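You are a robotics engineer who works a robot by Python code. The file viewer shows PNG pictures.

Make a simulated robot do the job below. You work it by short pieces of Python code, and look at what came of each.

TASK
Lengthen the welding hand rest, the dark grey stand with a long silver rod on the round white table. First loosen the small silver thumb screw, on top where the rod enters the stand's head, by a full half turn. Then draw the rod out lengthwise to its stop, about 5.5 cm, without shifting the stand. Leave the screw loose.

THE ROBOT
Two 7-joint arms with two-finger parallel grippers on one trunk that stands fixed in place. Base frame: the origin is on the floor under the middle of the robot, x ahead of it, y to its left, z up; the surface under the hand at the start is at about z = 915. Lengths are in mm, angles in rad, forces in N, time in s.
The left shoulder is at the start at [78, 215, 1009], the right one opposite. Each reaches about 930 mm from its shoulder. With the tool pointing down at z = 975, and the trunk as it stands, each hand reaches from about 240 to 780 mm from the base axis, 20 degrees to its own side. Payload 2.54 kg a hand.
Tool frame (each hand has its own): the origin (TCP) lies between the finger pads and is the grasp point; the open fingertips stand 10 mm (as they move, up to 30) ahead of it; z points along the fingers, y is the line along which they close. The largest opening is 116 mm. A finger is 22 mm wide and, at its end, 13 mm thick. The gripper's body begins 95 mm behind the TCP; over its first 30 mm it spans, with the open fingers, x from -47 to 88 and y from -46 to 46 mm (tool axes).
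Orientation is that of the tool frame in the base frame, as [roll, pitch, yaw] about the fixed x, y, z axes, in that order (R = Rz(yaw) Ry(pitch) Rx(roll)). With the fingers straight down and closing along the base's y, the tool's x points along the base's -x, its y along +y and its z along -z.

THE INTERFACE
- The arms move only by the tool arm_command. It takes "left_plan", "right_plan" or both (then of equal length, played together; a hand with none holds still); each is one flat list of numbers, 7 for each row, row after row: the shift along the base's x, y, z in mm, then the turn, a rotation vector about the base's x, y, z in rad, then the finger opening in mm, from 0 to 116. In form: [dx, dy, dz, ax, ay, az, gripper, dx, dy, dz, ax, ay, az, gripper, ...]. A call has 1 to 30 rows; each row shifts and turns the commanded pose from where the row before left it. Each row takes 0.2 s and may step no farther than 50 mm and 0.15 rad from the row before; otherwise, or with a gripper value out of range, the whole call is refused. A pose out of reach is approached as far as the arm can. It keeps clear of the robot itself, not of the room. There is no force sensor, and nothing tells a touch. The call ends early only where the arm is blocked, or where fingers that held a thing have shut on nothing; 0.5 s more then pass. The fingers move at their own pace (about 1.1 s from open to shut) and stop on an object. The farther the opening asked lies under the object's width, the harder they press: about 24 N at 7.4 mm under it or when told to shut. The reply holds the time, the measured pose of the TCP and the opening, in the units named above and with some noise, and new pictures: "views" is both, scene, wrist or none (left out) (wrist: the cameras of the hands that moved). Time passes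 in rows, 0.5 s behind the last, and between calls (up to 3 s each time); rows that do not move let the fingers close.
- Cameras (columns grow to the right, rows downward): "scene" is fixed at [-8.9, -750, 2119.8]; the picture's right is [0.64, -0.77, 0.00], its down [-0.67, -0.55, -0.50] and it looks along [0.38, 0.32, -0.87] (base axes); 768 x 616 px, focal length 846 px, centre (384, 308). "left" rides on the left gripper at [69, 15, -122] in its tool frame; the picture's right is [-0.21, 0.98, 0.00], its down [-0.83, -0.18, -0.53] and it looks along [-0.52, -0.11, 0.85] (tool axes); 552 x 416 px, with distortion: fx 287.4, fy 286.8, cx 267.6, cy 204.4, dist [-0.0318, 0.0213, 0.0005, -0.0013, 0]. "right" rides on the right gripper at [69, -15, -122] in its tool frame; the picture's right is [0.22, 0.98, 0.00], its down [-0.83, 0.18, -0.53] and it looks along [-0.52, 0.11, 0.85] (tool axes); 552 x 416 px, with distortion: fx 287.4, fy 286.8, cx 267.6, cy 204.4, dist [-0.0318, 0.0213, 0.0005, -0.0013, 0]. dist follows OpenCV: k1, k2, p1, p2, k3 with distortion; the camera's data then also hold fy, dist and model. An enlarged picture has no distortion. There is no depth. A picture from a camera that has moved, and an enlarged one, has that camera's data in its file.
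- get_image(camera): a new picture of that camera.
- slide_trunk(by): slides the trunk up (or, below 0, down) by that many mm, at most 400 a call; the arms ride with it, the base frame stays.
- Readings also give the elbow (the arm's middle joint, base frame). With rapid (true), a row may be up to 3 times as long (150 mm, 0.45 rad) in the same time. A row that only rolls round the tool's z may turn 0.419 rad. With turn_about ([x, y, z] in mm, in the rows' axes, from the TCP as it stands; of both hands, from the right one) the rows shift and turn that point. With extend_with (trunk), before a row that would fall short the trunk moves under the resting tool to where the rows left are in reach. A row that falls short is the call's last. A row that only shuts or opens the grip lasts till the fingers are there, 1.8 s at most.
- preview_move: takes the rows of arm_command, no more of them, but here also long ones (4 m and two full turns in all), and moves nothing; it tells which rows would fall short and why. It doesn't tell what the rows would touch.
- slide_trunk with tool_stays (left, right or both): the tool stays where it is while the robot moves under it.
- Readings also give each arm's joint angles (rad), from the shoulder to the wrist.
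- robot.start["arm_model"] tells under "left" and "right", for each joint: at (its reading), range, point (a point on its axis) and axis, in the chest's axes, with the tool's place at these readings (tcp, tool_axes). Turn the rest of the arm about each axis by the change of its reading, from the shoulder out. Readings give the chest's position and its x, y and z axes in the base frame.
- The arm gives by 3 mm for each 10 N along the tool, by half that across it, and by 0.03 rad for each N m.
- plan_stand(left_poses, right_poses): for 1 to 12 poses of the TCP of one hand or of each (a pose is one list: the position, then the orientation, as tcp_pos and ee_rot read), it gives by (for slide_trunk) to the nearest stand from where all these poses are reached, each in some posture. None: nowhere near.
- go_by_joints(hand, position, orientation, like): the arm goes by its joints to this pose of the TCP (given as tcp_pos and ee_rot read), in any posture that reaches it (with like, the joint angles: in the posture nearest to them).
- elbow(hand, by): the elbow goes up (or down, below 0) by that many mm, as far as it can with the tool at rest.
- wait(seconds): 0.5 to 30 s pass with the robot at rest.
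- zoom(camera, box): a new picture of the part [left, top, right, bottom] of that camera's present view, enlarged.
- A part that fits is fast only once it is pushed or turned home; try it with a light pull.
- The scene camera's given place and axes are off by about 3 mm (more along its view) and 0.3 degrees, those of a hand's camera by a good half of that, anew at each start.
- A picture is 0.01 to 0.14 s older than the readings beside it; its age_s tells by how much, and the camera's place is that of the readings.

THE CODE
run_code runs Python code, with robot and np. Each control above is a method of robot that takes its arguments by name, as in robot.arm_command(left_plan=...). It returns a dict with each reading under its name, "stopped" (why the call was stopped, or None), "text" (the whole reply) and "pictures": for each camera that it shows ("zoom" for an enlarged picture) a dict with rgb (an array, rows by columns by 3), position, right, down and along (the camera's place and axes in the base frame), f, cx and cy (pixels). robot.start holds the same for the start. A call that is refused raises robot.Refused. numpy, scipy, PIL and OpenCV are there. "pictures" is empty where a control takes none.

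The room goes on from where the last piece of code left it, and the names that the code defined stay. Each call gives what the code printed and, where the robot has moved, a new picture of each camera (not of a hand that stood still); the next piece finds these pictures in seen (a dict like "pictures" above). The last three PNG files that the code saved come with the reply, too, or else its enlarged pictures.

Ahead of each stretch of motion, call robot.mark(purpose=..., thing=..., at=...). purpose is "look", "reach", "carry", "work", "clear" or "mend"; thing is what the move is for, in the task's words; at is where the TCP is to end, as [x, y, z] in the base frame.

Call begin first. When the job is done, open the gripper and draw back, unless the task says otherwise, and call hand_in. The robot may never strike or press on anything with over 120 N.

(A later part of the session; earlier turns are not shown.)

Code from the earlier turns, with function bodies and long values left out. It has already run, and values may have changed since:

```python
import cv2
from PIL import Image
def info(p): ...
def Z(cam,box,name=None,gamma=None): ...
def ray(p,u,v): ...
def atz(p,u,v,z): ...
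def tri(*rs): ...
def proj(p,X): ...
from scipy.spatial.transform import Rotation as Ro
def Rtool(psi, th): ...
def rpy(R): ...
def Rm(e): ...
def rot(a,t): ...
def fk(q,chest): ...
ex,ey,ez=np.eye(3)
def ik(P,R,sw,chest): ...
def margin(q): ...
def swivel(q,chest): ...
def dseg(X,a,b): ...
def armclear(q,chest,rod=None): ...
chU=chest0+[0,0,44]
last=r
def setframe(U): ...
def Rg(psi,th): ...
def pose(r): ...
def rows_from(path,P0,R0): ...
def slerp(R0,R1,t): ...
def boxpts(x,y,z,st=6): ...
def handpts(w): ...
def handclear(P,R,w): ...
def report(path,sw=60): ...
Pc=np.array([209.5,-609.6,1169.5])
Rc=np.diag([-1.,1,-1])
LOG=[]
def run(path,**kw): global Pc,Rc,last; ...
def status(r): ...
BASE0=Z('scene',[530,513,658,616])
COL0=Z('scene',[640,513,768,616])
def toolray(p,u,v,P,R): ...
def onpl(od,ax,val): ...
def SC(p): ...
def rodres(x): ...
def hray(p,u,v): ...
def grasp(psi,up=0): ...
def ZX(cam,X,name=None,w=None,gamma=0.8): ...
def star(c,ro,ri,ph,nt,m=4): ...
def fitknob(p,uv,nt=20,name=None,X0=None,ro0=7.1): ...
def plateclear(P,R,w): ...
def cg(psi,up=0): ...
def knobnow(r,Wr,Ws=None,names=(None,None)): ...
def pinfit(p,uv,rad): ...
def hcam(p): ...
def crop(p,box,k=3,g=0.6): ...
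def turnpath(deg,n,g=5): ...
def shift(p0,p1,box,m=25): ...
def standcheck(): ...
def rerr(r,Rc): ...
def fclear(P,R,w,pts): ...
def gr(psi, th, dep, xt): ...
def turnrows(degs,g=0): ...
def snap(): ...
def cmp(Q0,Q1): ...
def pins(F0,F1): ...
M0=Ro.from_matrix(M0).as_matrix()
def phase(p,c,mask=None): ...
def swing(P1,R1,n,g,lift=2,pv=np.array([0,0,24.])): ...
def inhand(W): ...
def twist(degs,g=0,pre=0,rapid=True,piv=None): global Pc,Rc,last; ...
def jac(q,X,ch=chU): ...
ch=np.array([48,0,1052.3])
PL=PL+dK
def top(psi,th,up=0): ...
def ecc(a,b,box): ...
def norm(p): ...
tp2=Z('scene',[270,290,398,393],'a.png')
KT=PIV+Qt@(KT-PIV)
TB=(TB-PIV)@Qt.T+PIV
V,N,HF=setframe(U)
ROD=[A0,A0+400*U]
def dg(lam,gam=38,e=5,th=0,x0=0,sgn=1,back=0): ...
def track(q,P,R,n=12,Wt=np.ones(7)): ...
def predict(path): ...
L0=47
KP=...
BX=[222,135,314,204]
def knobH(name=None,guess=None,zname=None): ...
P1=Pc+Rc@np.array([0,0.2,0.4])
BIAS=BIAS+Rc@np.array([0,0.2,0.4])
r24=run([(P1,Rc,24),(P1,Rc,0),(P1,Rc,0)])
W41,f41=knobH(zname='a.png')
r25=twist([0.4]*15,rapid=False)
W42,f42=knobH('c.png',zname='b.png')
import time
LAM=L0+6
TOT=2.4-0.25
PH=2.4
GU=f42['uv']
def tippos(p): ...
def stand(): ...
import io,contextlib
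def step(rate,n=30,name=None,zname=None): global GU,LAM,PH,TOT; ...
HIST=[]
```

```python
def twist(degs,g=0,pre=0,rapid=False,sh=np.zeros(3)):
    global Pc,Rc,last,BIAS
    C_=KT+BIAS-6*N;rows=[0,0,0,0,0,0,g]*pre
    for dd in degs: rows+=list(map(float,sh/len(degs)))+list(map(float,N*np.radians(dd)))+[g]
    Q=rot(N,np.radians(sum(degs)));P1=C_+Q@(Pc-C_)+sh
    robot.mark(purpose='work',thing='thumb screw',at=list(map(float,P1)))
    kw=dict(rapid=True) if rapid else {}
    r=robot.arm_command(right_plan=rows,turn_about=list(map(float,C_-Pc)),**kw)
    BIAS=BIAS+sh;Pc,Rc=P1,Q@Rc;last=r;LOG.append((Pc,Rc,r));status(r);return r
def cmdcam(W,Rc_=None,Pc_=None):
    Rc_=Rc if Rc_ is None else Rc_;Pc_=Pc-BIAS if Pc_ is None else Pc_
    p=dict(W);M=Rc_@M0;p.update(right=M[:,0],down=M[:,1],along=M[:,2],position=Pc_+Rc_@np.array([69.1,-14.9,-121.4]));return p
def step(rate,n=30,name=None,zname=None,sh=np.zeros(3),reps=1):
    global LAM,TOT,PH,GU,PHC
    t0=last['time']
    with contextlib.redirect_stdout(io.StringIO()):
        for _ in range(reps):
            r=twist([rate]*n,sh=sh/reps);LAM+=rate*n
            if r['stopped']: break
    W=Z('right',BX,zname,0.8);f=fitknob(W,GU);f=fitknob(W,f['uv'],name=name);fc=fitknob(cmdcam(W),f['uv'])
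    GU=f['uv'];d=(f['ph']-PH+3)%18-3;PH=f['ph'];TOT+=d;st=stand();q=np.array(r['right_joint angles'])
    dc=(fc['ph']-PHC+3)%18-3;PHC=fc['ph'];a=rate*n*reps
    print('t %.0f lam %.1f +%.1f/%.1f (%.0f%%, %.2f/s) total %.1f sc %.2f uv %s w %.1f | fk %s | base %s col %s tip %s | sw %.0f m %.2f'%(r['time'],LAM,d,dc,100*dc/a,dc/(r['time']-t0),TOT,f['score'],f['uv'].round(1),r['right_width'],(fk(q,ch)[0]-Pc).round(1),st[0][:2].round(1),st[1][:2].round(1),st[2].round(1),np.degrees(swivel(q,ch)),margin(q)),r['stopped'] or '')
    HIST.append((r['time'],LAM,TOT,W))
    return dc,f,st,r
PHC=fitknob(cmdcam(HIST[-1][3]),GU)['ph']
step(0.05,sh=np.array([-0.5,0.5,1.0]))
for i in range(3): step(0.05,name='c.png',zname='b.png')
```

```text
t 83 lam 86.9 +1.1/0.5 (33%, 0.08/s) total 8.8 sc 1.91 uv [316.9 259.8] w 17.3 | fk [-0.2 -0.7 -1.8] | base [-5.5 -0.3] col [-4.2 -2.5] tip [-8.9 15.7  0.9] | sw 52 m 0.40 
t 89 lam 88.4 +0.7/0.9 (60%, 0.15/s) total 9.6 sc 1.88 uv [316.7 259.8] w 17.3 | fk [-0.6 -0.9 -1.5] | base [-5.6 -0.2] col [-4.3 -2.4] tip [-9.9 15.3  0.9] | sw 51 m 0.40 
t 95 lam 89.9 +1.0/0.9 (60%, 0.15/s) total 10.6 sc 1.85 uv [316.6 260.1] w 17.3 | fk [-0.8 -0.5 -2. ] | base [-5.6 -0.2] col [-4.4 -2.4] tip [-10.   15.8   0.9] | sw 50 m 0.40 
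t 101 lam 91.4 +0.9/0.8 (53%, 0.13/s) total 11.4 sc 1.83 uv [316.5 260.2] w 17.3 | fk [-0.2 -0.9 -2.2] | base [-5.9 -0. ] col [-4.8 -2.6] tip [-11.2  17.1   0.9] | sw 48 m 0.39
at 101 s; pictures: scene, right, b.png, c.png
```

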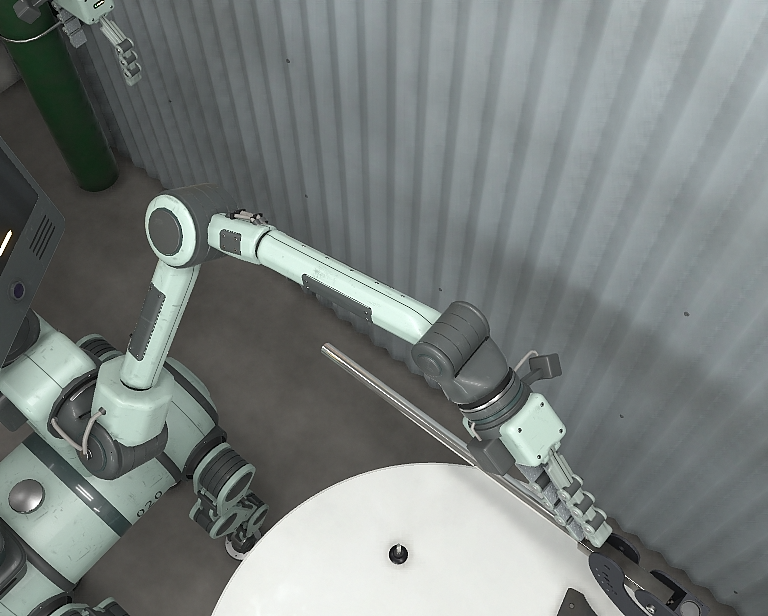

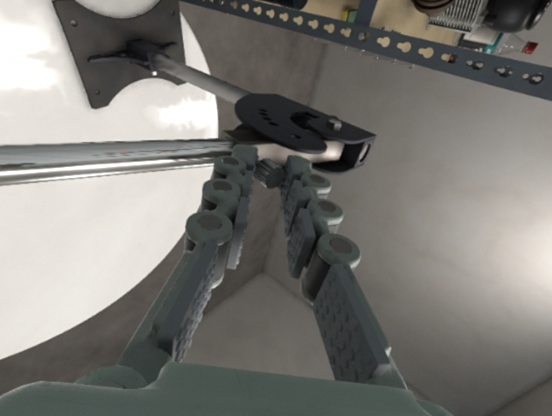

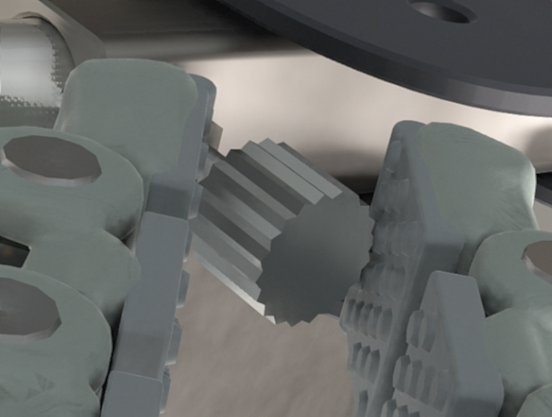

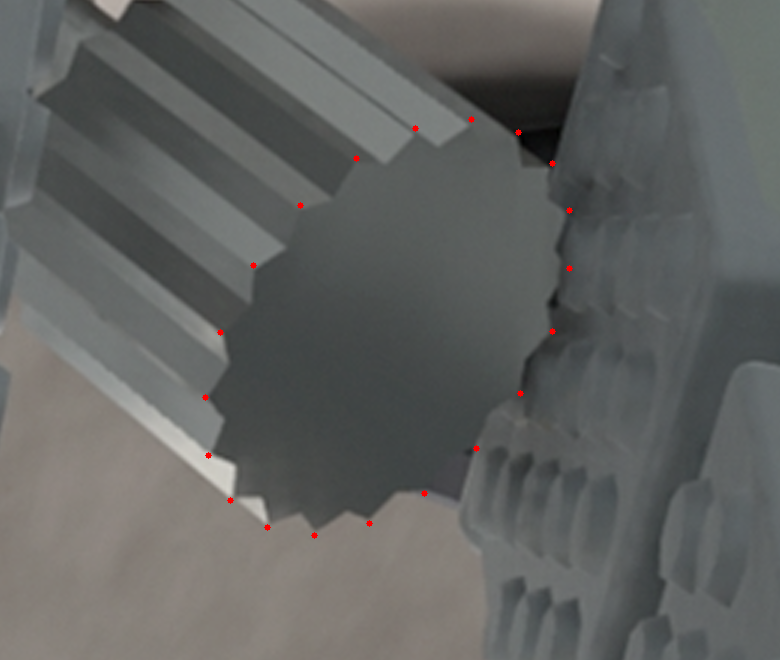

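```python
step(0.065,sh=np.array([0.8,0,0])-0.6*Rc[:,2],reps=2)
for i in range(3):
    d,f,st,r=step(0.065,reps=2,name='c.png',zname='b.png')
    if r['stopped'] or f['score']<1.1: break
```

```text
t 114 lam 95.3 +1.9/2.3 (59%, 0.18/s) total 13.3 sc 1.79 uv [316.1 260.2] w 17.3 | fk [-1.9 -1.1 -2.4] | base [-7.3  1.2] col [-5.4 -1.4] tip [-17.   20.1   0.9] | sw 45 m 0.38 
t 126 lam 99.2 +1.5/2.0 (51%, 0.16/s) total 14.8 sc 1.67 uv [315.6 261. ] w 17.3 | fk [-1.8 -1.  -0.9] | base [-7.6  0.9] col [-6.  -1.7] tip [-18.1  17.1   0.9] | sw 42 m 0.34 
t 138 lam 103.1 +1.7/1.7 (44%, 0.14/s) total 16.6 sc 1.75 uv [315.3 261.2] w 17.3 | fk [-1.6 -0.9 -1.1] | base [-7.5  1. ] col [-5.7 -1.5] tip [-19.1  15.1   0.9] | sw 37 m 0.29 
t 150 lam 107.0 +1.8/2.3 (59%, 0.19/s) total 18.4 sc 1.89 uv [315.4 262. ] w 17.3 | fk [-1.1 -0.5 -1.7] | base [-7.5  1.1] col [-5.6 -1.4] tip [-19.6  13.6   0.8] | sw 34 m 0.24
at 150 s; pictures: scene, right, b.png, c.png
```

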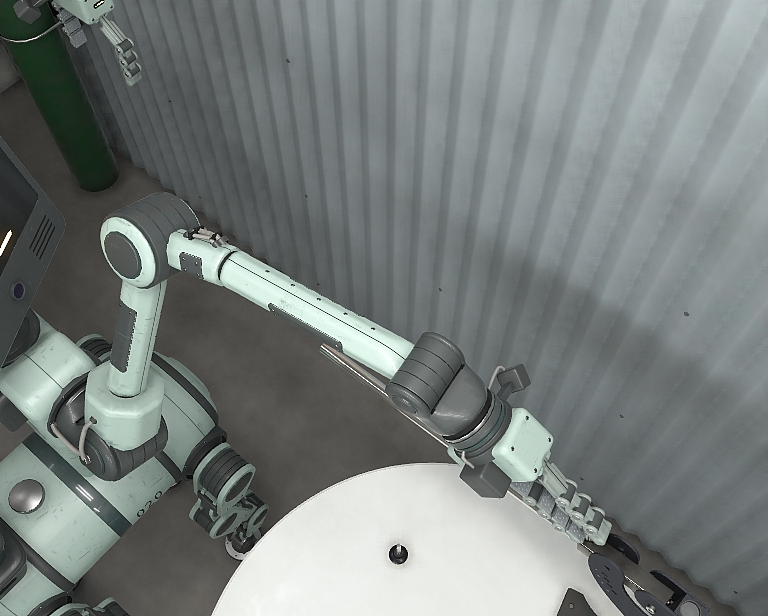

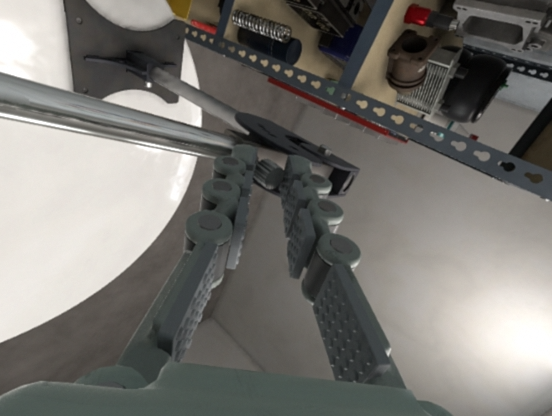

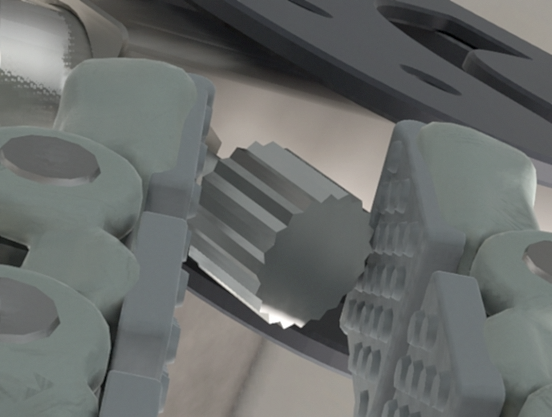

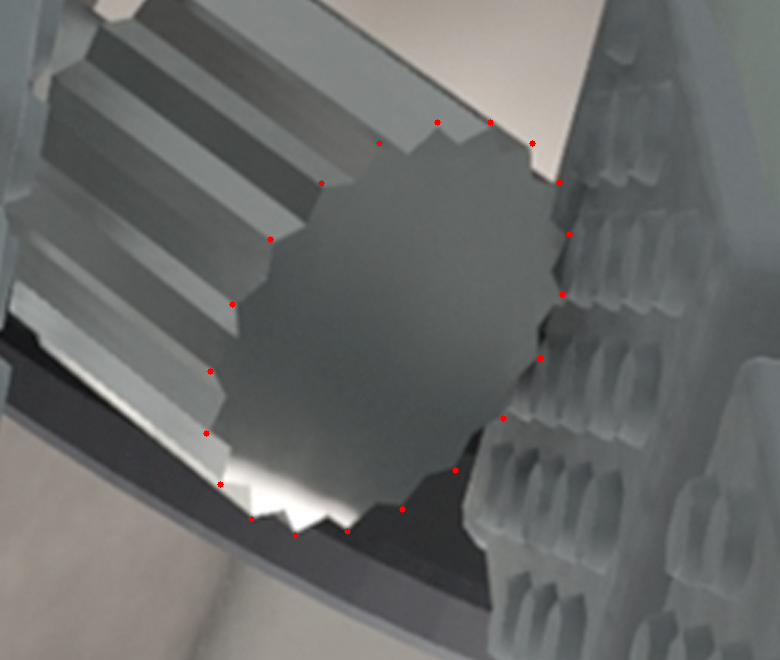

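```python
for a,b,c in LOG[-21:]:
    q=np.array(c['right_joint angles']);e=rerr(c,b);print(c['time'],(1000*(e[0]+e[1])/2).round(0),(pose(c)[0]-a).round(1),(fk(q,np.array(c['chest position']))[0]-a).round(1),c['chest position'])
print(last['text'])
print(handclear(*pose(last),17), dseg(np.array([robot.get_image(camera='right')['pictures']['right']['position']]),*ROD))
Z('scene',[400,380,640,572],'a.png',0.8)
```

```text
34.4 [ 4. -3. -1.] [ 0.9  0.  -0.6] [-0.5 -1.9 -1.3] [48.0, -0.7, 1051.8]
35.7 [ 4. -3. -2.] [ 1.   0.4 -0.6] [-1.  -1.5 -1.7] [47.9, -0.7, 1051.8]
38.9 [ 4. -3. -6.] [-0.6 -1.  -1. ] [-1.  -2.3 -1.2] [48.1, -0.8, 1051.8]
45.1 [-0. -4.  0.] [ 0.5 -1.4 -0.3] [-0.5 -1.9 -1.7] [48.1, -0.9, 1051.7]
51.2 [-3. -6. -1.] [ 0.6 -1.5 -0.4] [-0.9 -1.9 -1.4] [48.1, -0.9, 1051.8]
58.1 [-1. -8.  6.] [-1.  -0.2 -1. ] [-0.2 -2.3 -1.1] [48.2, -1.1, 1051.7]
64.3 [-3. -2.  8.] [-1.  -1.4 -1.6] [ 0.1 -1.2 -1.2] [48.0, -1.3, 1051.8]
70.3 [-2. -0.  9.] [ 0.6  0.2 -0.8] [-1.1 -1.4 -1.4] [48.1, -1.0, 1051.8]
76.6 [-7. -5.  7.] [-1.4 -1.3 -0.5] [-1.6 -1.8 -0.5] [48.3, -1.2, 1051.7]
82.6 [-8. -4. 12.] [-0.9 -1.7 -1.5] [ 0.  -1.8 -2.3] [48.2, -1.1, 1051.8]
88.7 [-7. -8. 11.] [-0.1 -0.8 -2.6] [-0.4 -1.9 -2. ] [48.2, -1.0, 1051.8]
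94.8 [-8. -4. 13.] [ 0.  -0.7 -2.7] [-0.6 -1.5 -2.5] [48.2, -1.0, 1051.8]
100.9 [-9. -3. 14.] [ 0.7 -0.3 -2.2] [-0.  -1.9 -2.7] [48.2, -1.0, 1051.8]
107.5 [-6. -7.  7.] [ 0.3 -0.6 -2.3] [-0.7 -1.9 -1.7] [48.2, -1.2, 1051.7]
113.6 [ -4. -10.   7.] [-2.  -1.3 -3.2] [-1.7 -2.3 -2.9] [48.2, -1.2, 1051.8]
119.7 [-6. -6.  7.] [-1.4 -1.3 -3.1] [-0.8 -2.3 -2.4] [48.3, -1.3, 1051.7]
125.8 [-4. -9. -0.] [-1.2 -1.3 -2.2] [-1.6 -2.2 -1.5] [48.2, -1.2, 1051.7]
131.9 [ -6. -12.   1.] [-1.2 -1.2 -2.2] [-1.5 -1.8 -2.4] [48.2, -1.0, 1051.7]
138.2 [ -0. -14.   0.] [-2.  -1.9 -2.4] [-1.3 -2.1 -1.7] [48.3, -1.2, 1051.7]
144.2 [ -3. -14.  -6.] [-1.8 -1.8 -2.4] [-2.  -2.1 -2.4] [48.1, -1.0, 1051.7]
150.4 [ -7. -16.  -3.] [-1.2 -1.  -1.7] [-0.9 -1.6 -2.2] [48.2, -1.1, 1051.8]
time: 150.4
left_tcp_pos: [467.5, 213.5, 1172.3]
left_ee_rot: [-3.141, 0.001, 3.141]
left_width: 115.9
left_joint angles: [2.409, 0.744, -1.714, 1.524, -0.948, 2.012, -2.262]
left_elbow: [261.1, 438.8, 1249.3]
right_tcp_pos: [295.5, -744.1, 1273.1]
right_ee_rot: [2.263, 0.049, 0.216]
right_width: 17.3
right_joint angles: [2.723, -0.01, 1.625, 1.45, 0.499, 0.792, -1.733]
right_elbow: [219.4, -232.6, 1374.0]
right joints allow a turn about the tool's z of: [5.061, -1.571]
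trunk travel left (down, up): [-289.0, 0.0]
chest position: [48.2, -1.1, 1051.8]
chest axes: [[1.0, 0.0, -0.0004], [0.0, 1.0, 0.0005], [0.0004, -0.0005, 1.0]]
-6.258753207959134 [138.441]
at 150 s; pictures: a.png
```

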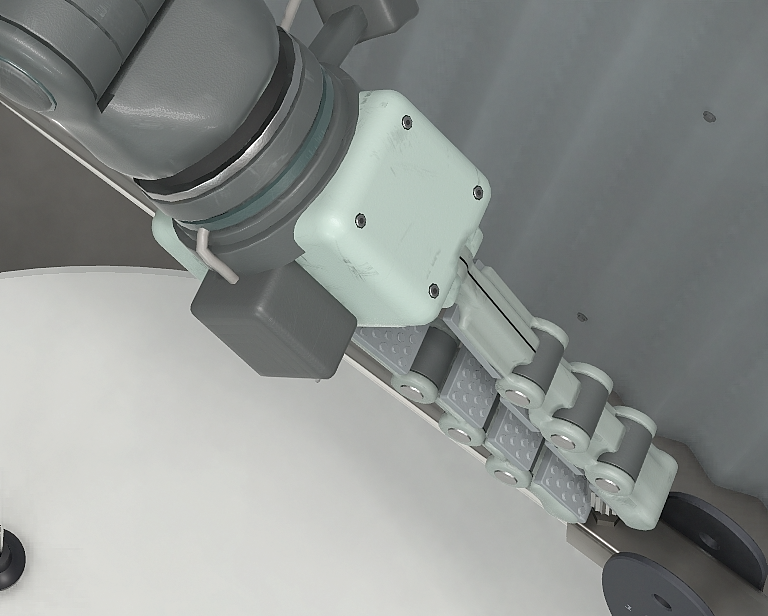

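```python
def quant(total,n,res):
    c=np.round(np.outer(np.arange(n+1)/n,total)/res)*res;return np.diff(c,axis=0)
def twist2(deg,n=30,sh=np.zeros(3),rv=np.zeros(3),g=0):
    global Pc,Rc,last,BIAS
    C_=KT+BIAS-6*N;S_=quant(sh,n,0.1);A_=quant(N*np.radians(deg)+rv,n,1e-4);Q=np.eye(3);rows=[]
    for s_,a_ in zip(S_,A_): rows+=[round(float(x),4) for x in np.r_[s_,a_]]+[g];Q=Ro.from_rotvec(a_).as_matrix()@Q
    sh=S_.sum(0);P1=C_+Q@(Pc-C_)+sh
    r=robot.arm_command(right_plan=rows,turn_about=list(map(float,C_-Pc)))
    BIAS=BIAS+sh;Pc,Rc=P1,Q@Rc;last=r;LOG.append((Pc,Rc,r));return r
def px2xy(p,uv,d,z): return (atz(p,uv[0]+d[0],uv[1]+d[1],z)-atz(p,*uv,z))[:2]
def stand2():
    b=Z('scene',[530,513,658,616]);c=Z('scene',[640,513,768,616]);t=Z('scene',[270,290,398,393])
    sb=shift(BASE0,b,(190,430,360,590));sp=shift(BASE0,b,(440,370,560,500));sc_=shift(COL0,c,(230,470,440,590));st=shift(tippos(tp2),tippos(t),(305,285,385,375),m=60)
    xb=px2xy(BASE0,(270,510),sb,922);xp=px2xy(BASE0,(490,435),sp,1225);xc=px2xy(COL0,(330,530),sc_,1270)
    yaw=-np.degrees((xp[0]-xc[0])/85.)
    return dict(base=xb,plate=xp,col=xc,yaw=yaw,knob=xc+(xp-xc)*118/85,tip=st,q=min(sb[2],sp[2],sc_[2]))
def step(deg,reps=1,name=None,zname=None,sh=np.zeros(3),rv=np.zeros(3)):
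    global LAM,TOT,PH,GU
    t0=last['time']
    for i in range(reps):
        r=twist2(deg,sh=sh*(i==0),rv=rv/reps);LAM+=deg
        if r['stopped']: break
    W=Z('right',BX,zname,0.8);f=fitknob(W,GU);f=fitknob(W,f['uv'],name=name)
    GU=f['uv'];d=(f['ph']-PH+3)%18-3;PH=f['ph'];TOT+=d;st=stand2();q=np.array(r['right_joint angles']);e=rerr(r,Rc)
    print('t %.0f lam %.1f +%.1f (%.0f%% %.2f/s) tot %.1f sc %.1f uv %s w %.1f fk %s re %s | base %s col %s knob %s yaw %.2f tip %s q %.2f | sw %.0f m %.2f'%(r['time'],LAM,d,100*d/deg/reps,d/(r['time']-t0),TOT,f['score'],f['uv'].round(0),r['right_width'],(fk(q,ch)[0]-Pc).round(1),(500*(e[0]+e[1])).round(0),st['base'].round(1),st['col'].round(1),st['knob'].round(1),st['yaw'],st['tip'].round(1),st['q'],np.degrees(swivel(q,ch)),margin(q)),r['stopped'] or '')
    HIST.append((r['time'],LAM,TOT,W))
    return d,f,st,r
np.set_printoptions(linewidth=250)
print(stand2())
robot.mark(purpose='work',thing='thumb screw',at=list(map(float,dg(160)[0])))
step(1.95,sh=np.array([1.0,0,0]));step(1.95,sh=np.array([0.5,0,0]));step(1.95,name='c.png');
```

```text
{'base': array([-1.294,  1.19 ]), 'plate': array([-1.386,  0.488]), 'col': array([-0.393,  0.809]), 'yaw': np.float64(0.6692767373665386), 'knob': array([-1.772,  0.363]), 'tip': array([-19.644,  13.601,   0.804]), 'q': np.float64(0.9908509254455566)}
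t 156 lam 109.0 +0.7 (36% 0.11/s) tot 19.1 sc 1.9 uv [315. 263.] w 17.6 fk [-2.  -0.6 -1.5] re [ -3. -15.  -4.] | base [-1.3  1.1] col [-0.4  0.8] knob [-1.9  0.5] yaw 0.71 tip [-26.3  39.2   0.5] q 0.99 | sw 32 m 0.22 
t 163 lam 110.9 +0.7 (36% 0.11/s) tot 19.8 sc 1.9 uv [315. 264.] w 17.6 fk [-1.4 -0.6 -2.4] re [ -4. -16.  -6.] | base [-0.5  1.1] col [0.  0.9] knob [-0.9  0.7] yaw 0.45 tip [22.9 11.   0.5] q 0.99 | sw 31 m 0.22 
t 169 lam 112.9 +0.2 (10% 0.03/s) tot 19.9 sc 2.0 uv [314. 265.] w 17.6 fk [-0.6 -0.8 -1.8] re [ -3. -17.  -4.] | base [-0.5  1.1] col [0.  0.9] knob [-0.9  0.7] yaw 0.42 tip [ 6.  44.   0.5] q 0.99 | sw 29 m 0.19
at 169 s; pictures: scene, right, c.png
```

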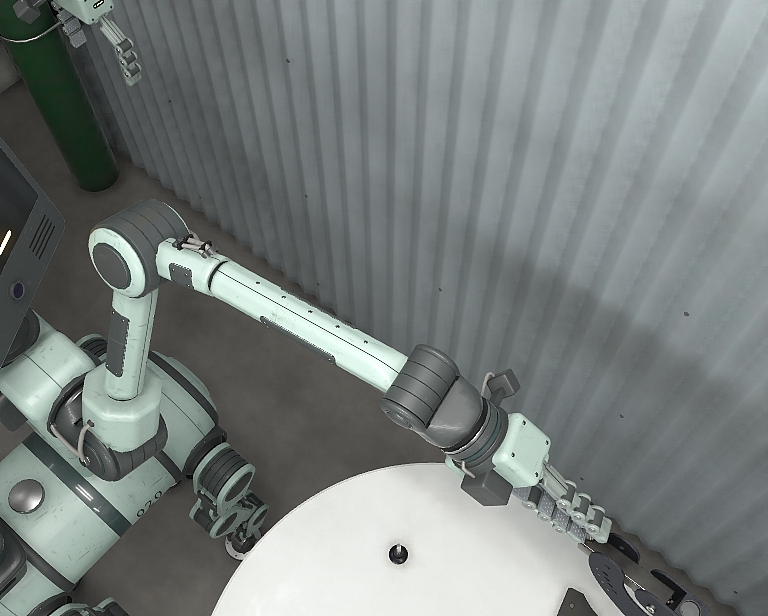

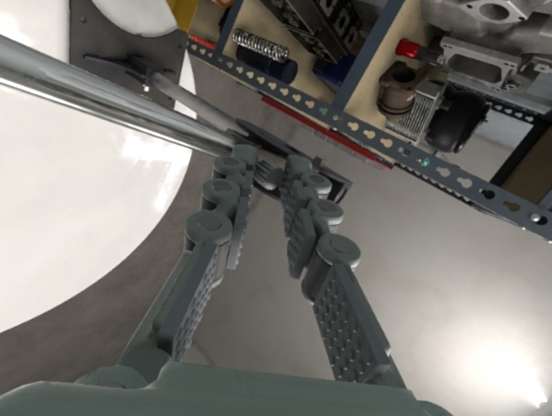

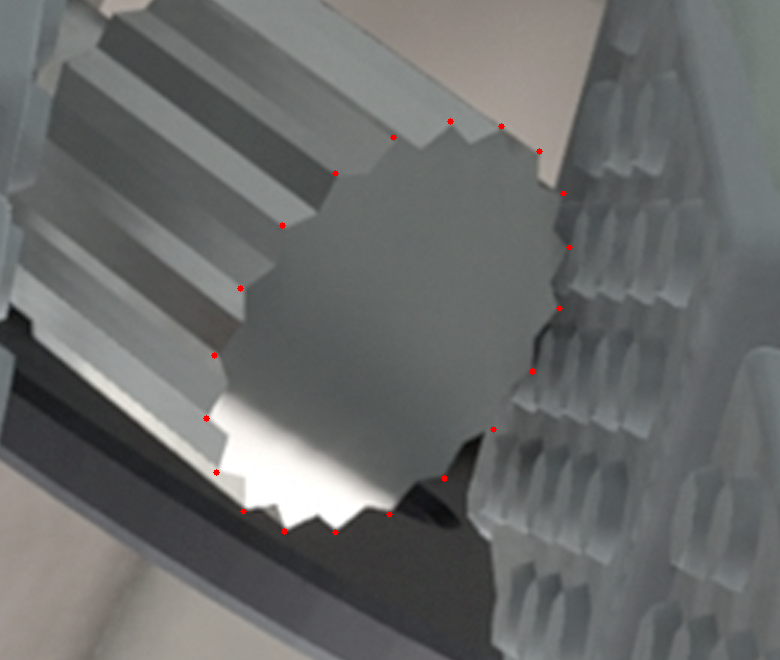

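```python
C_=KT+BIAS-6*N
print(robot.preview_move(right_plan=([0,0,0]+list(map(float,N*np.radians(5)))+[0])*10,turn_about=list(map(float,C_-Pc)))['text'])
step(1.7,sh=-1.2*Rc[:,2]-0.6*Rc[:,0],rv=HF@np.array([0.003,0.012,0]),reps=2)
for i in range(3):
    d,f,st,r=step(1.7,reps=2,name='c.png',zname='b.png')
    if r['stopped'] or f['score']<1.1 or np.linalg.norm(st['knob'])>3: break
```

```text
every row is in reach
t 181 lam 116.3 +0.8 (24% 0.07/s) tot 20.8 sc 2.1 uv [314. 265.] w 17.5 fk [-0.9 -0.8 -2.5] re [  4. -18.  -6.] | base [-0.9  1.3] col [-0.2  1.1] knob [-1.3  0.9] yaw 0.51 tip [-7.9 60.   0.5] q 0.99 | sw 33 m 0.23 
t 193 lam 119.7 +0.8 (24% 0.07/s) tot 21.6 sc 2.1 uv [314. 265.] w 17.5 fk [-0.8 -0.7 -1.2] re [  5. -18.  -7.] | base [-0.9  1.3] col [-0.2  1.1] knob [-1.3  0.9] yaw 0.54 tip [-14.3 -27.8   0.5] q 0.99 | sw 33 m 0.23 
t 206 lam 123.1 +0.2 (6% 0.02/s) tot 21.8 sc 1.9 uv [314. 265.] w 17.5 fk [-1.2 -1.2 -1.9] re [ 11. -25.  -2.] | base [-0.9  1.3] col [-0.2  1. ] knob [-1.3  0.7] yaw 0.54 tip [ 50.8 -43.9   0.5] q 0.99 | sw 33 m 0.23 
t 218 lam 126.5 +0.9 (26% 0.07/s) tot 22.6 sc 1.7 uv [314. 264.] w 17.5 fk [-2.2 -0.8 -0.9] re [  9. -21.  -5.] | base [-0.9  1.3] col [-0.3  1. ] knob [-1.5  0.7] yaw 0.60 tip [49.9 -3.   0.5] q 0.99 | sw 34 m 0.24
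at 218 s; pictures: scene, right, b.png, c.png
```

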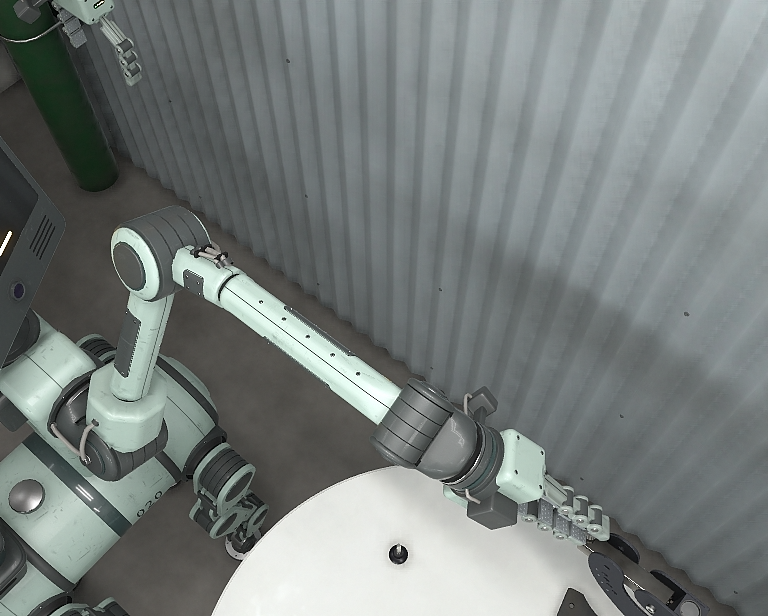

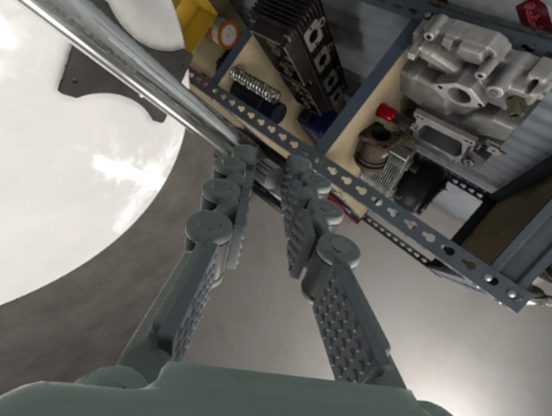

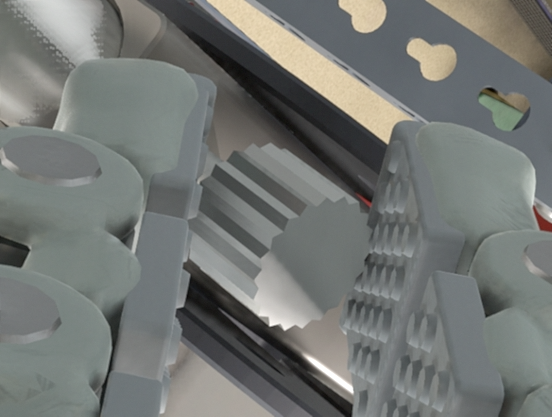

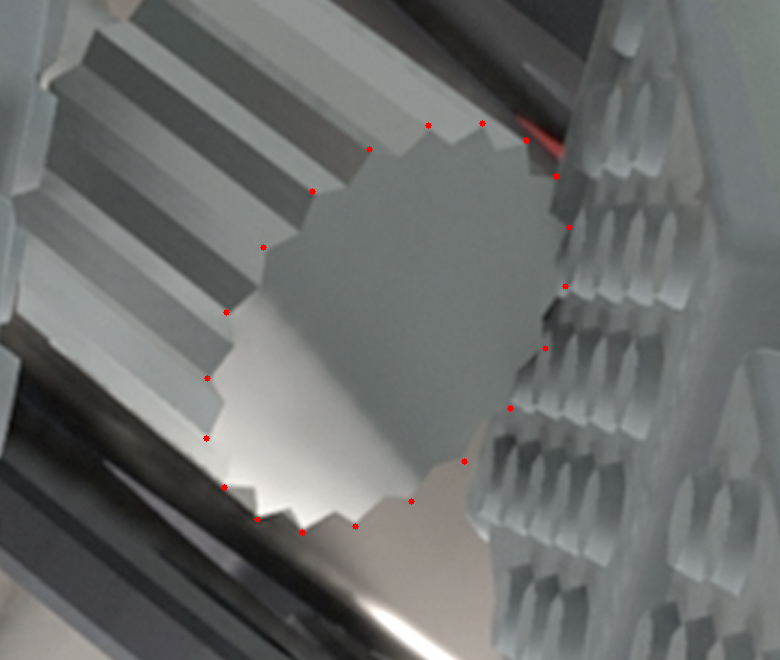

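```python
PB2=[(50,45,215,125),(0,115,150,210),(0,250,140,370),(385,110,540,190),(470,220,552,310)]
Rd=dg(90)[1];Pd=dg(90)[0]
for t_,l_,tot_,W in [(35.7,47,1.1,W41),(38.9,53,2.1,W42)]+HIST:
    p=cmdcam(W,Rd,Pd);f=fitknob(p,(316,260));f=fitknob(p,f['uv']);o,d=ray(hcam(W),*f['uv']);dep=(f['c']-p['position'])@p['along']*7.0/f['r']
    print('%.0f rel %.0f'%(t_,l_-tot_),(o+d*dep).round(1),np.array([ecc(W41['rgb'],W['rgb'],b)[0] for b in PB2]).round(1))
Image.fromarray(np.hstack([crop(W41,(150,60,420,350),3,0.6),crop(HIST[-1][3],(150,60,420,350),3,0.8)])).save('a.png')
ZX('scene',KT,'b.png')
```

```text
36 rel 46 [ 2.1  3.9 16. ] [-0.  0.  0.  0.  0.]
39 rel 51 [ 1.7  3.9 15.9] [-0.6 -0.7 -0.8  0.7  0.7]
58 rel 61 [ 1.4  3.8 15.7] [-0.4 -0.3 -0.4  0.4  0.3]
64 rel 67 [ 1.1  3.9 16.3] [ 0.1  0.3  0.2 -0.  -0.2]
70 rel 72 [ 1.2  3.9 16.4] [-0.5  0.4  0.4 -0.2 -0.3]
77 rel 78 [ 1.   3.9 16.8] [ 0.   0.3  0.4 -0.8 -0.4]
83 rel 78 [ 1.1  4.  16.6] [-0.6  0.4  0.3 -0.3 -0.2]
89 rel 79 [ 1.2  3.9 16.4] [-0.4  0.4  0.4 -0.2 -0.3]
95 rel 79 [ 1.   4.  16.9] [ 0.2  0.4  0.3  0.1 -0.4]
101 rel 80 [ 1.   4.  16.7] [ 0.1  0.2  0.1  0.2 -0.2]
114 rel 82 [ 1.1  3.9 16.6] [-0.3 -0.1 -0.3  0.3  0.2]
126 rel 84 [ 0.6  4.  17.4] [-0.6 -0.5 -0.7  0.7  0.5]
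138 rel 87 [ 1.1  3.8 16.4] [-0.8 -0.8 -1.1  0.9  0.7]
150 rel 89 [ 0.9  3.9 16.6] [-0.8 -1.  -1.1  0.9  0.8]
156 rel 90 [ 0.6  3.9 16.9] [-0.9 -1.  -1.2  0.9  0.8]
163 rel 91 [ 0.5  3.9 17. ] [-1.  -1.2 -1.4  0.5  1. ]
169 rel 93 [ 0.3  3.9 17.1] [-1.  -1.  -1.2 -0.1  1. ]
181 rel 96 [ 0.6  3.8 16.6] [-0.8 -0.9 -1.1  0.2  0.8]
193 rel 98 [ 0.3  3.9 17. ] [-0.3 -0.5 -0.7  0.5  0.6]
206 rel 101 [ 0.5  3.8 16.8] [-0.2 -0.2 -0.3 -0.3  0.1]
218 rel 104 [ 0.3  3.9 17.3] [-0.1  0.2  0.   0.  -0.2]
at 218 s; pictures: a.png, b.png
```

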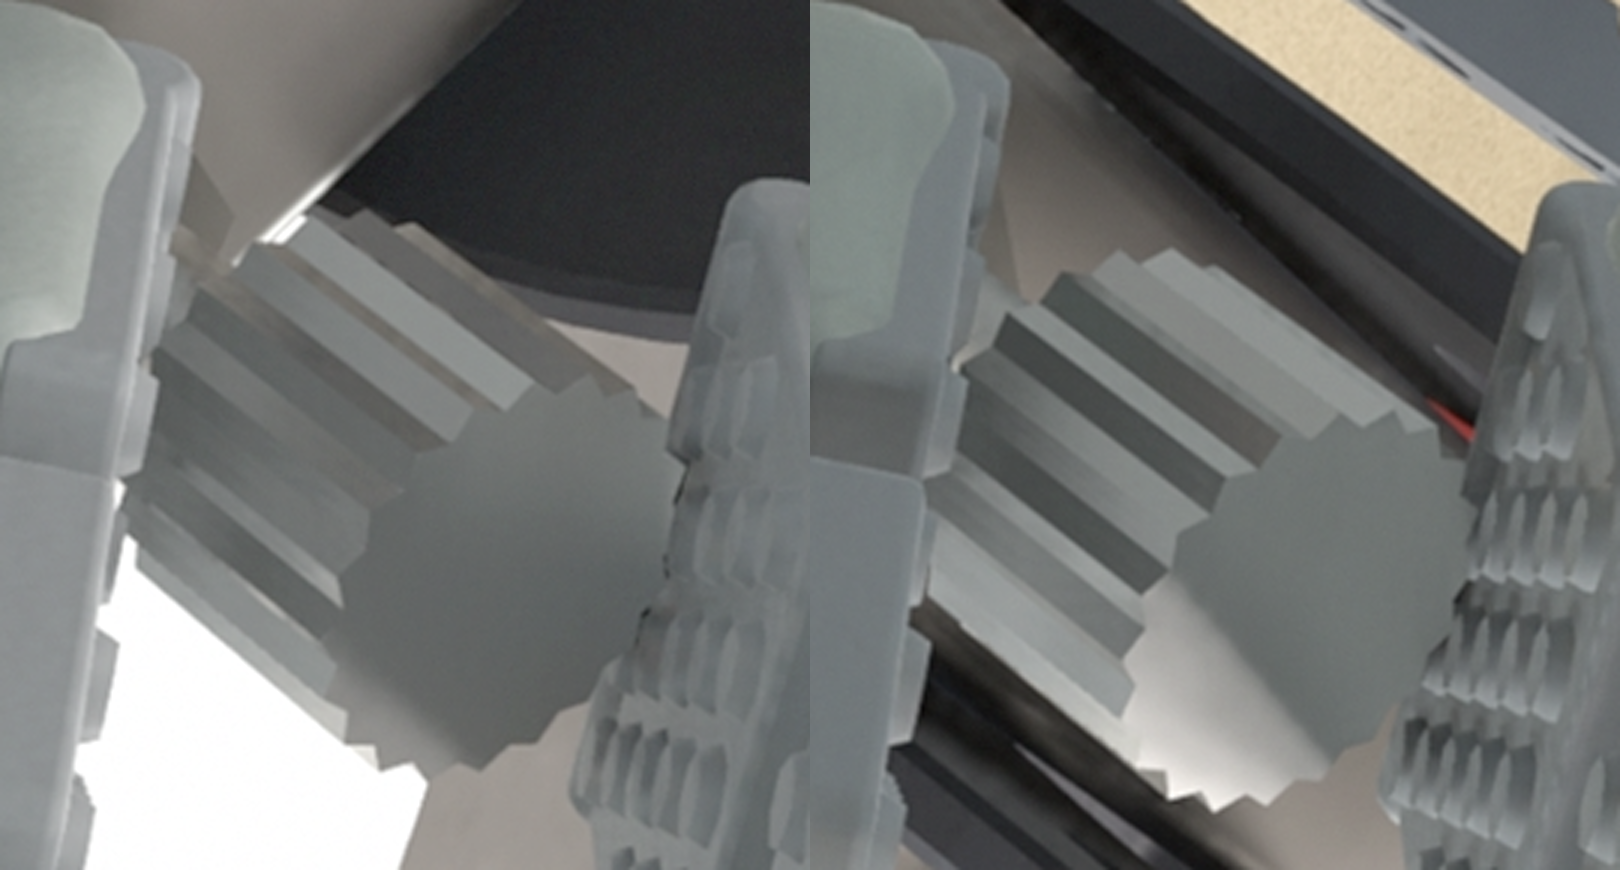

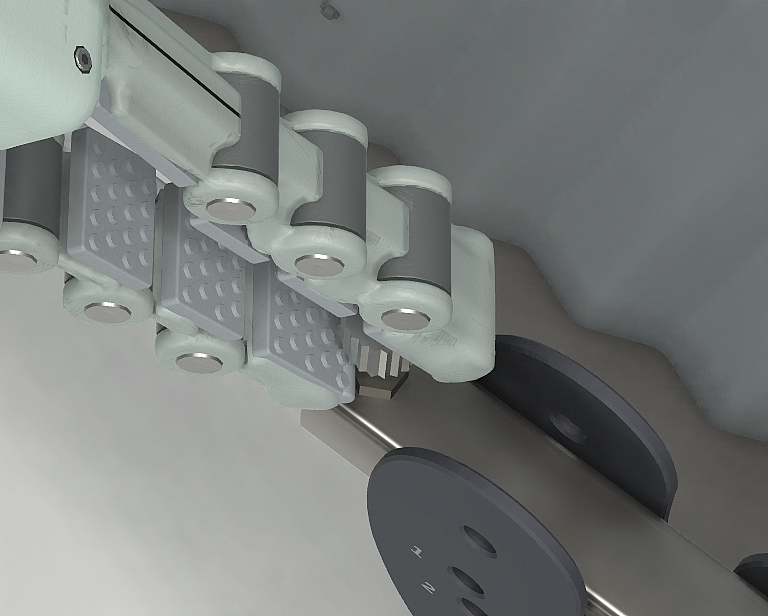

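```python
def gr(psi,th,dep,xt):
    t=np.radians(th);G_=np.array([xt+dep*np.sin(t),0,28.5-dep*np.cos(t)]);R=Rg(psi,th);return KT-R@G_,R
def fclear2(P,R,w,pts):
    X=(pts-P)@R;X[:,1]=abs(X[:,1]);o=[]
    for lo,hi,rr in (([-11,w/2,-60],[11,w/2+13,28.5],0),([-14,w/2+5,-60],[14,w/2+20,6],0)):
        d=np.maximum(np.array(lo)-X,X-np.array(hi));o.append(np.min(np.where(d.max(1)>0,np.linalg.norm(np.maximum(d,0),axis=1),d.max(1))))
    return float(min(o))
for th,dep,xt in [(30,9,-6),(30,7,-6),(35,7,-7),(35,8,-3),(40,8,-5),(45,8,-6),(45,10,-3),(45,7,-8),(55,8,-6)]:
    print(th,dep,xt,['%d:%.1f/%.1f'%(ps,fclear2(*gr(ps,th,dep,xt),13.5,PL),fclear2(*gr(ps,th,dep,xt),19,PL)) for ps in (38,45,55,90,130,140,150,160,170,180)],[round(np.linalg.norm(gr(ps,th,dep,xt)[0]-235*Rg(ps,th)[:,2]-chU-[30,-215,0])) for ps in (35,40,45)])
```

```text
30 9 -6 ['38:2.0/0.5', '45:2.8/1.6', '55:4.1/3.1', '90:8.9/8.9', '130:3.4/2.3', '140:2.1/0.7', '150:1.0/-0.6', '160:0.3/-1.0', '170:2.1/0.8', '180:4.1/2.9'] [688, 678, 669]
30 7 -6 ['38:3.4/2.0', '45:4.4/3.3', '55:5.7/4.8', '90:10.6/10.6', '130:4.9/3.9', '140:3.6/2.2', '150:2.1/0.3', '160:1.0/-0.4', '170:2.9/1.7', '180:5.2/4.4'] [689, 679, 670]
35 7 -7 ['38:3.4/2.0', '45:4.5/3.5', '55:6.1/5.5', '90:12.0/12.0', '130:5.2/4.3', '140:3.6/2.2', '150:2.0/0.1', '160:1.6/0.1', '170:3.5/2.2', '180:5.6/4.7'] [685, 673, 662]
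35 8 -3 ['38:2.7/1.2', '45:3.8/2.7', '55:5.4/4.7', '90:11.3/11.3', '130:4.5/3.5', '140:2.9/1.5', '150:1.4/-0.3', '160:-0.3/-1.7', '170:-0.0/-1.2', '180:1.4/0.4'] [683, 672, 660]
40 8 -5 ['38:2.8/1.2', '45:4.0/2.9', '55:5.8/5.3', '90:12.5/12.5', '130:4.7/3.9', '140:3.0/1.5', '150:1.1/-0.4', '160:0.1/-1.6', '170:1.0/-0.3', '180:2.6/1.5'] [679, 666, 653]
45 8 -6 ['38:2.6/1.1', '45:4.1/3.0', '55:6.1/5.8', '90:13.6/13.6', '130:4.9/4.2', '140:2.9/1.4', '150:0.8/-0.6', '160:0.5/-1.0', '170:1.5/0.1', '180:2.8/1.6'] [675, 660, 646]
45 10 -3 ['38:1.4/-0.0', '45:2.9/1.6', '55:4.8/4.3', '90:12.2/12.2', '130:3.7/2.8', '140:1.7/0.2', '150:-0.3/-1.5', '160:-1.6/-2.8', '170:-1.1/-2.7', '180:-0.7/-1.6'] [673, 659, 644]
45 7 -8 ['38:3.2/1.8', '45:4.7/3.7', '55:6.8/6.5', '90:14.3/14.3', '130:5.5/4.9', '140:3.5/2.1', '150:1.7/0.0', '160:2.2/0.5', '170:3.7/2.3', '180:5.2/4.2'] [675, 661, 647]
55 8 -6 ['38:1.9/1.0', '45:3.9/3.2', '55:6.6/6.4', '90:15.3/15.3', '130:5.1/4.5', '140:2.3/1.4', '150:0.5/-0.8', '160:0.2/-1.3', '170:0.7/-0.6', '180:1.4/0.0'] [665, 648, 631]
at 218 s; pictures: none, as the robot has not moved
```

```python
st=stand2();print(st)
def truepose(r,W):
    q=np.array(r['right_joint angles']);pf,Rf,_,_=fk(q,ch)
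    Rs=[Ro.from_matrix(np.stack([W[k] for k in ('right','down','along')],1)@M0.T),Ro.from_matrix(pose(r)[1]),Ro.from_matrix(Rf)]
    Rm_=Ro.concatenate(Rs).mean().as_matrix()
    return (pf+pose(r)[0]+W['position']-Rm_@np.array([69.1,-15.1,-121.5]))/3,Rm_
Pt,Rt=truepose(last,HIST[-1][3]);print(Pt-Pc,Ro.from_matrix(Rt@Rc.T).as_rotvec())
print('knob by hand',Pt+Rt@np.array([-1.1,4.15,20.0]),'model',KT,'cmd',KT+BIAS)
P22,R22=truepose(r24,W41);print('knob by hand at grip',P22+R22@np.array([0,4.44,20.27]))
dK=np.array([-1.4,0.2,-0.2]);KT=KT+dK;PL=PL+dK*[1,1,0];TB=TB+dK;KP=KP+dK
GP=(32,8.5,-5.5);PS0=43;BIAS=np.array([0.9,1.0,-0.2])
P1,R1=gr(PS0,*GP);P1=P1+BIAS+17*N
pv=np.array([0,0,27.]);a0=Pc+Rc@pv;b=P1+R1@pv
pth=[(Pc,Rc,24),(Pc-5*Rc[:,2],Rc,24),(Pc-13*Rc[:,2],Rc,24)]
a=a0-18*Rc[:,2];n=24;tt=np.cumsum([0.35,0.75]+[1]*(n-4)+[0.75,0.35]);tt/=tt[-1]
def Rpar(ps,th,ro): return Rg(ps,th)@rot(ez,-np.radians(ro))
E0=Rc@Rpar(LAM,38,90).T;print(Ro.from_matrix(E0).as_rotvec())
for t in tt:
    R=slerp(E0,np.eye(3),t)@Rpar(LAM+(PS0-LAM)*t,38+(GP[0]-38)*t-6*np.sin(np.pi*t),90*(1-t));pth.append((a+(b-a)*t+N*7*np.sin(np.pi*t)-R@pv,R,24 if t<0.6 else 20))
rows=np.array(rows_from(pth,Pc,Rc)).reshape(-1,7);print(np.linalg.norm(rows[:,3:6],axis=1).max())
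print([round(min(fclear2(a_-BIAS,b_,g,X) for X in (KP,PL)),1) for a_,b_,g in pth]);predict(pth)
print(robot.preview_move(right_plan=rows_from(pth,Pc,Rc))['text'])
```

```text
{'base': array([-0.912,  1.255]), 'plate': array([-1.157,  0.772]), 'col': array([-0.27 ,  1.024]), 'yaw': np.float64(0.5985030169858069), 'knob': array([-1.502,  0.674]), 'tip': array([49.906, -3.019,  0.478]), 'q': np.float64(0.9886064529418945)}
[-2.183 -0.815 -1.152] [ 0.008 -0.022 -0.   ]
knob by hand [ 298.116 -761.262 1264.853] model [ 299.124 -761.593 1264.937] cmd [ 300.4   -759.104 1265.716]
knob by hand at grip [ 298.408 -762.231 1262.534]
[ 0.001  0.012 -0.003]
0.13226293720729923
[2.1, 2.5, 7.4, 10.5, 10.4, 10.3, 10.2, 10.3, 10.4, 10.6, 10.9, 11.1, 11.3, 11.4, 11.3, 11.2, 10.9, 10.4, 9.9, 9.3, 8.6, 8.1, 7.6, 7.2, 7.0, 6.9, 6.9]
[(35, 116, 0.25), (35, 121, 0.25), (35, 128, 0.24), (36, 132, 0.26), (40, 133, 0.29), (44, 134, 0.34), (48, 135, 0.39), (53, 136, 0.43), (56, 137, 0.46), (60, 139, 0.48), (63, 135, 0.5), (66, 125, 0.52), (69, 115, 0.54), (72, 106, 0.56), (75, 98, 0.58), (77, 89, 0.59), (80, 82, 0.56), (82, 74, 0.53), (85, 67, 0.5), (87, 61, 0.46), (89, 55, 0.43), (91, 50, 0.4), (93, 44, 0.36), (95, 40, 0.32), (96, 36, 0.28), (97, 34, 0.24), (97, 34, 0.22)] [2.271 0.467 0.879 0.525 0.876 1.786 0.988]
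every row is in reach
at 218 s; pictures: scene, 402_zoom.png, 403_zoom.png, 404_zoom.png
```

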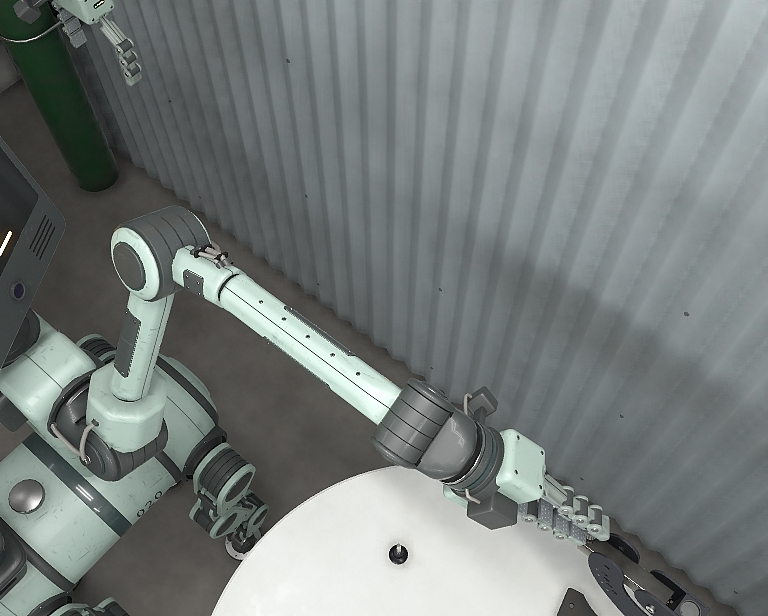

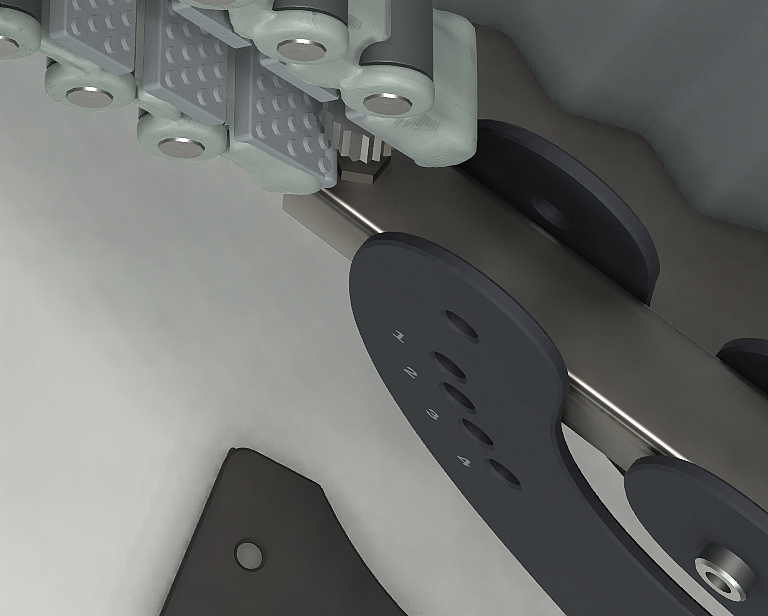

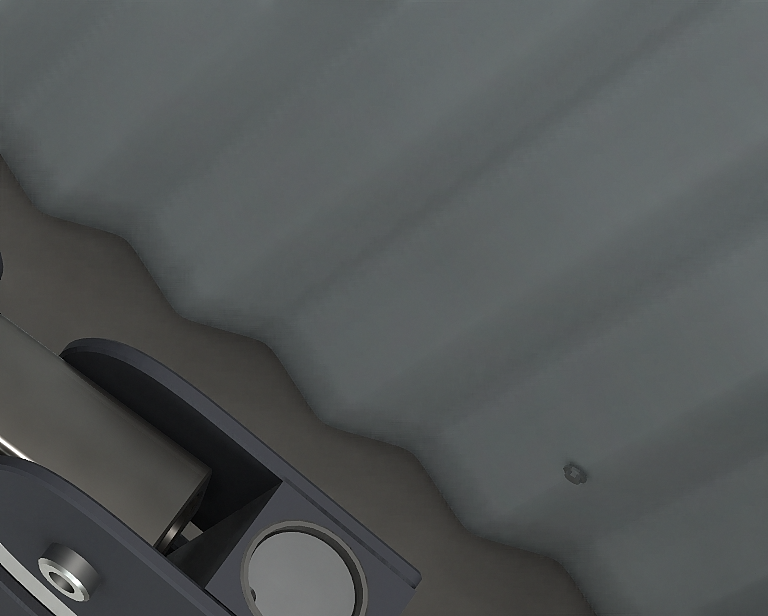

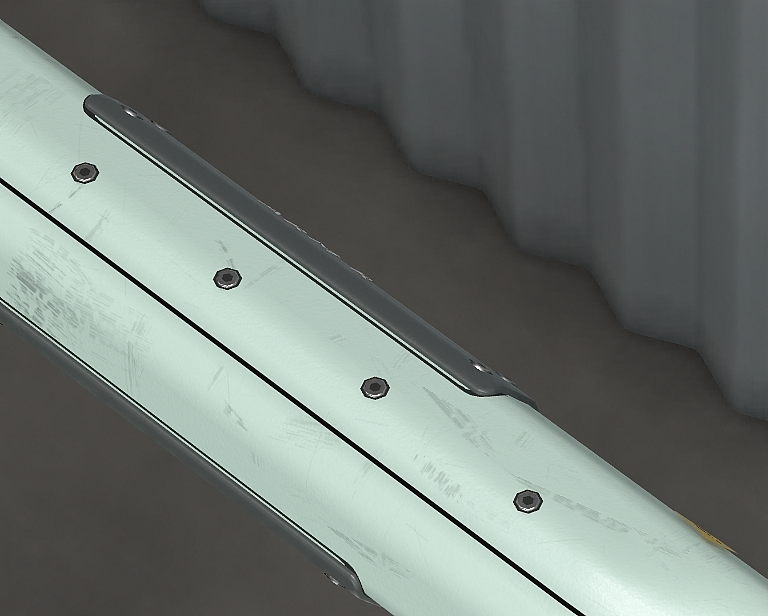

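```python
predict(pth+[gr(ps,*GP)+(0,) for ps in range(43,145,8)])
robot.mark(purpose='reach',thing='thumb screw',at=list(map(float,gr(PS0,*GP)[0])))
r30=run(pth)
W43=ZX('right',KT,'a.png');W44=ZX('scene',KT,'b.png')
knobnow(r30,W43,W44,names=('c.png',None));print(stand2())
Pt,Rt=truepose(last,W43);print(Pt-Pc,Ro.from_matrix(Rt@Rc.T).as_rotvec())
```

```text
[(35, 116, 0.25), (35, 121, 0.25), (35, 128, 0.24), (36, 132, 0.26), (40, 133, 0.29), (44, 134, 0.34), (48, 135, 0.39), (53, 136, 0.43), (56, 137, 0.46), (60, 139, 0.48), (63, 135, 0.5), (66, 125, 0.52), (69, 115, 0.54), (72, 106, 0.56), (75, 98, 0.58), (77, 89, 0.59), (80, 82, 0.56), (82, 74, 0.53), (85, 67, 0.5), (87, 61, 0.46), (89, 55, 0.43), (91, 50, 0.4), (93, 44, 0.36), (95, 40, 0.32), (96, 36, 0.28), (97, 34, 0.24), (97, 34, 0.22), (98, 23, 0.27), (97, 27, 0.38), (95, 34, 0.47), (92, 44, 0.55), (88, 56, 0.62), (84, 70, 0.59), (79, 84, 0.57), (74, 97, 0.55), (68, 111, 0.54), (63, 122, 0.54), (57, 124, 0.47), (52, 127, 0.42), (47, 130, 0.36)] [ 2.61   0.196  1.278  1.217  1.063  1.314 -0.977]
t 224.7 stopped None P [ 307.2 -748.4 1296.9] err [-0.122 -1.881 -0.909] fkerr [-0.31  -2.511 -1.771] rot err [-0.01   0.01  -0.015] w 20.4
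  q [2.264 0.48  0.86  0.508 0.885 1.791 1.005] sw 99 clear 30 chest [  47.9   -0.7 1051.8]
hand: off [-0.005  1.277  0.   ] uv [287.903 220.529] r 7.134 ph 5.1 score 3.026 in tool [-10.43    1.793  34.148] cam [  69.278  -14.745 -120.623] dir [ -5.404 -80.143]
scene: off [0.423 0.196 0.   ] r 7.11 ph 4.5 score 2.116
{'base': array([-0.914,  1.247]), 'plate': array([-1.157,  0.772]), 'col': array([-0.268,  1.031]), 'yaw': np.float64(0.5995032155967233), 'knob': array([-1.502,  0.671]), 'tip': array([ 10.335, -13.756,   0.179]), 'q': np.float64(0.9884081482887268)}
[-0.429 -2.133 -1.232] [-0.01   0.01  -0.016]
at 225 s; pictures: scene, right, a.png, b.png, c.png
```

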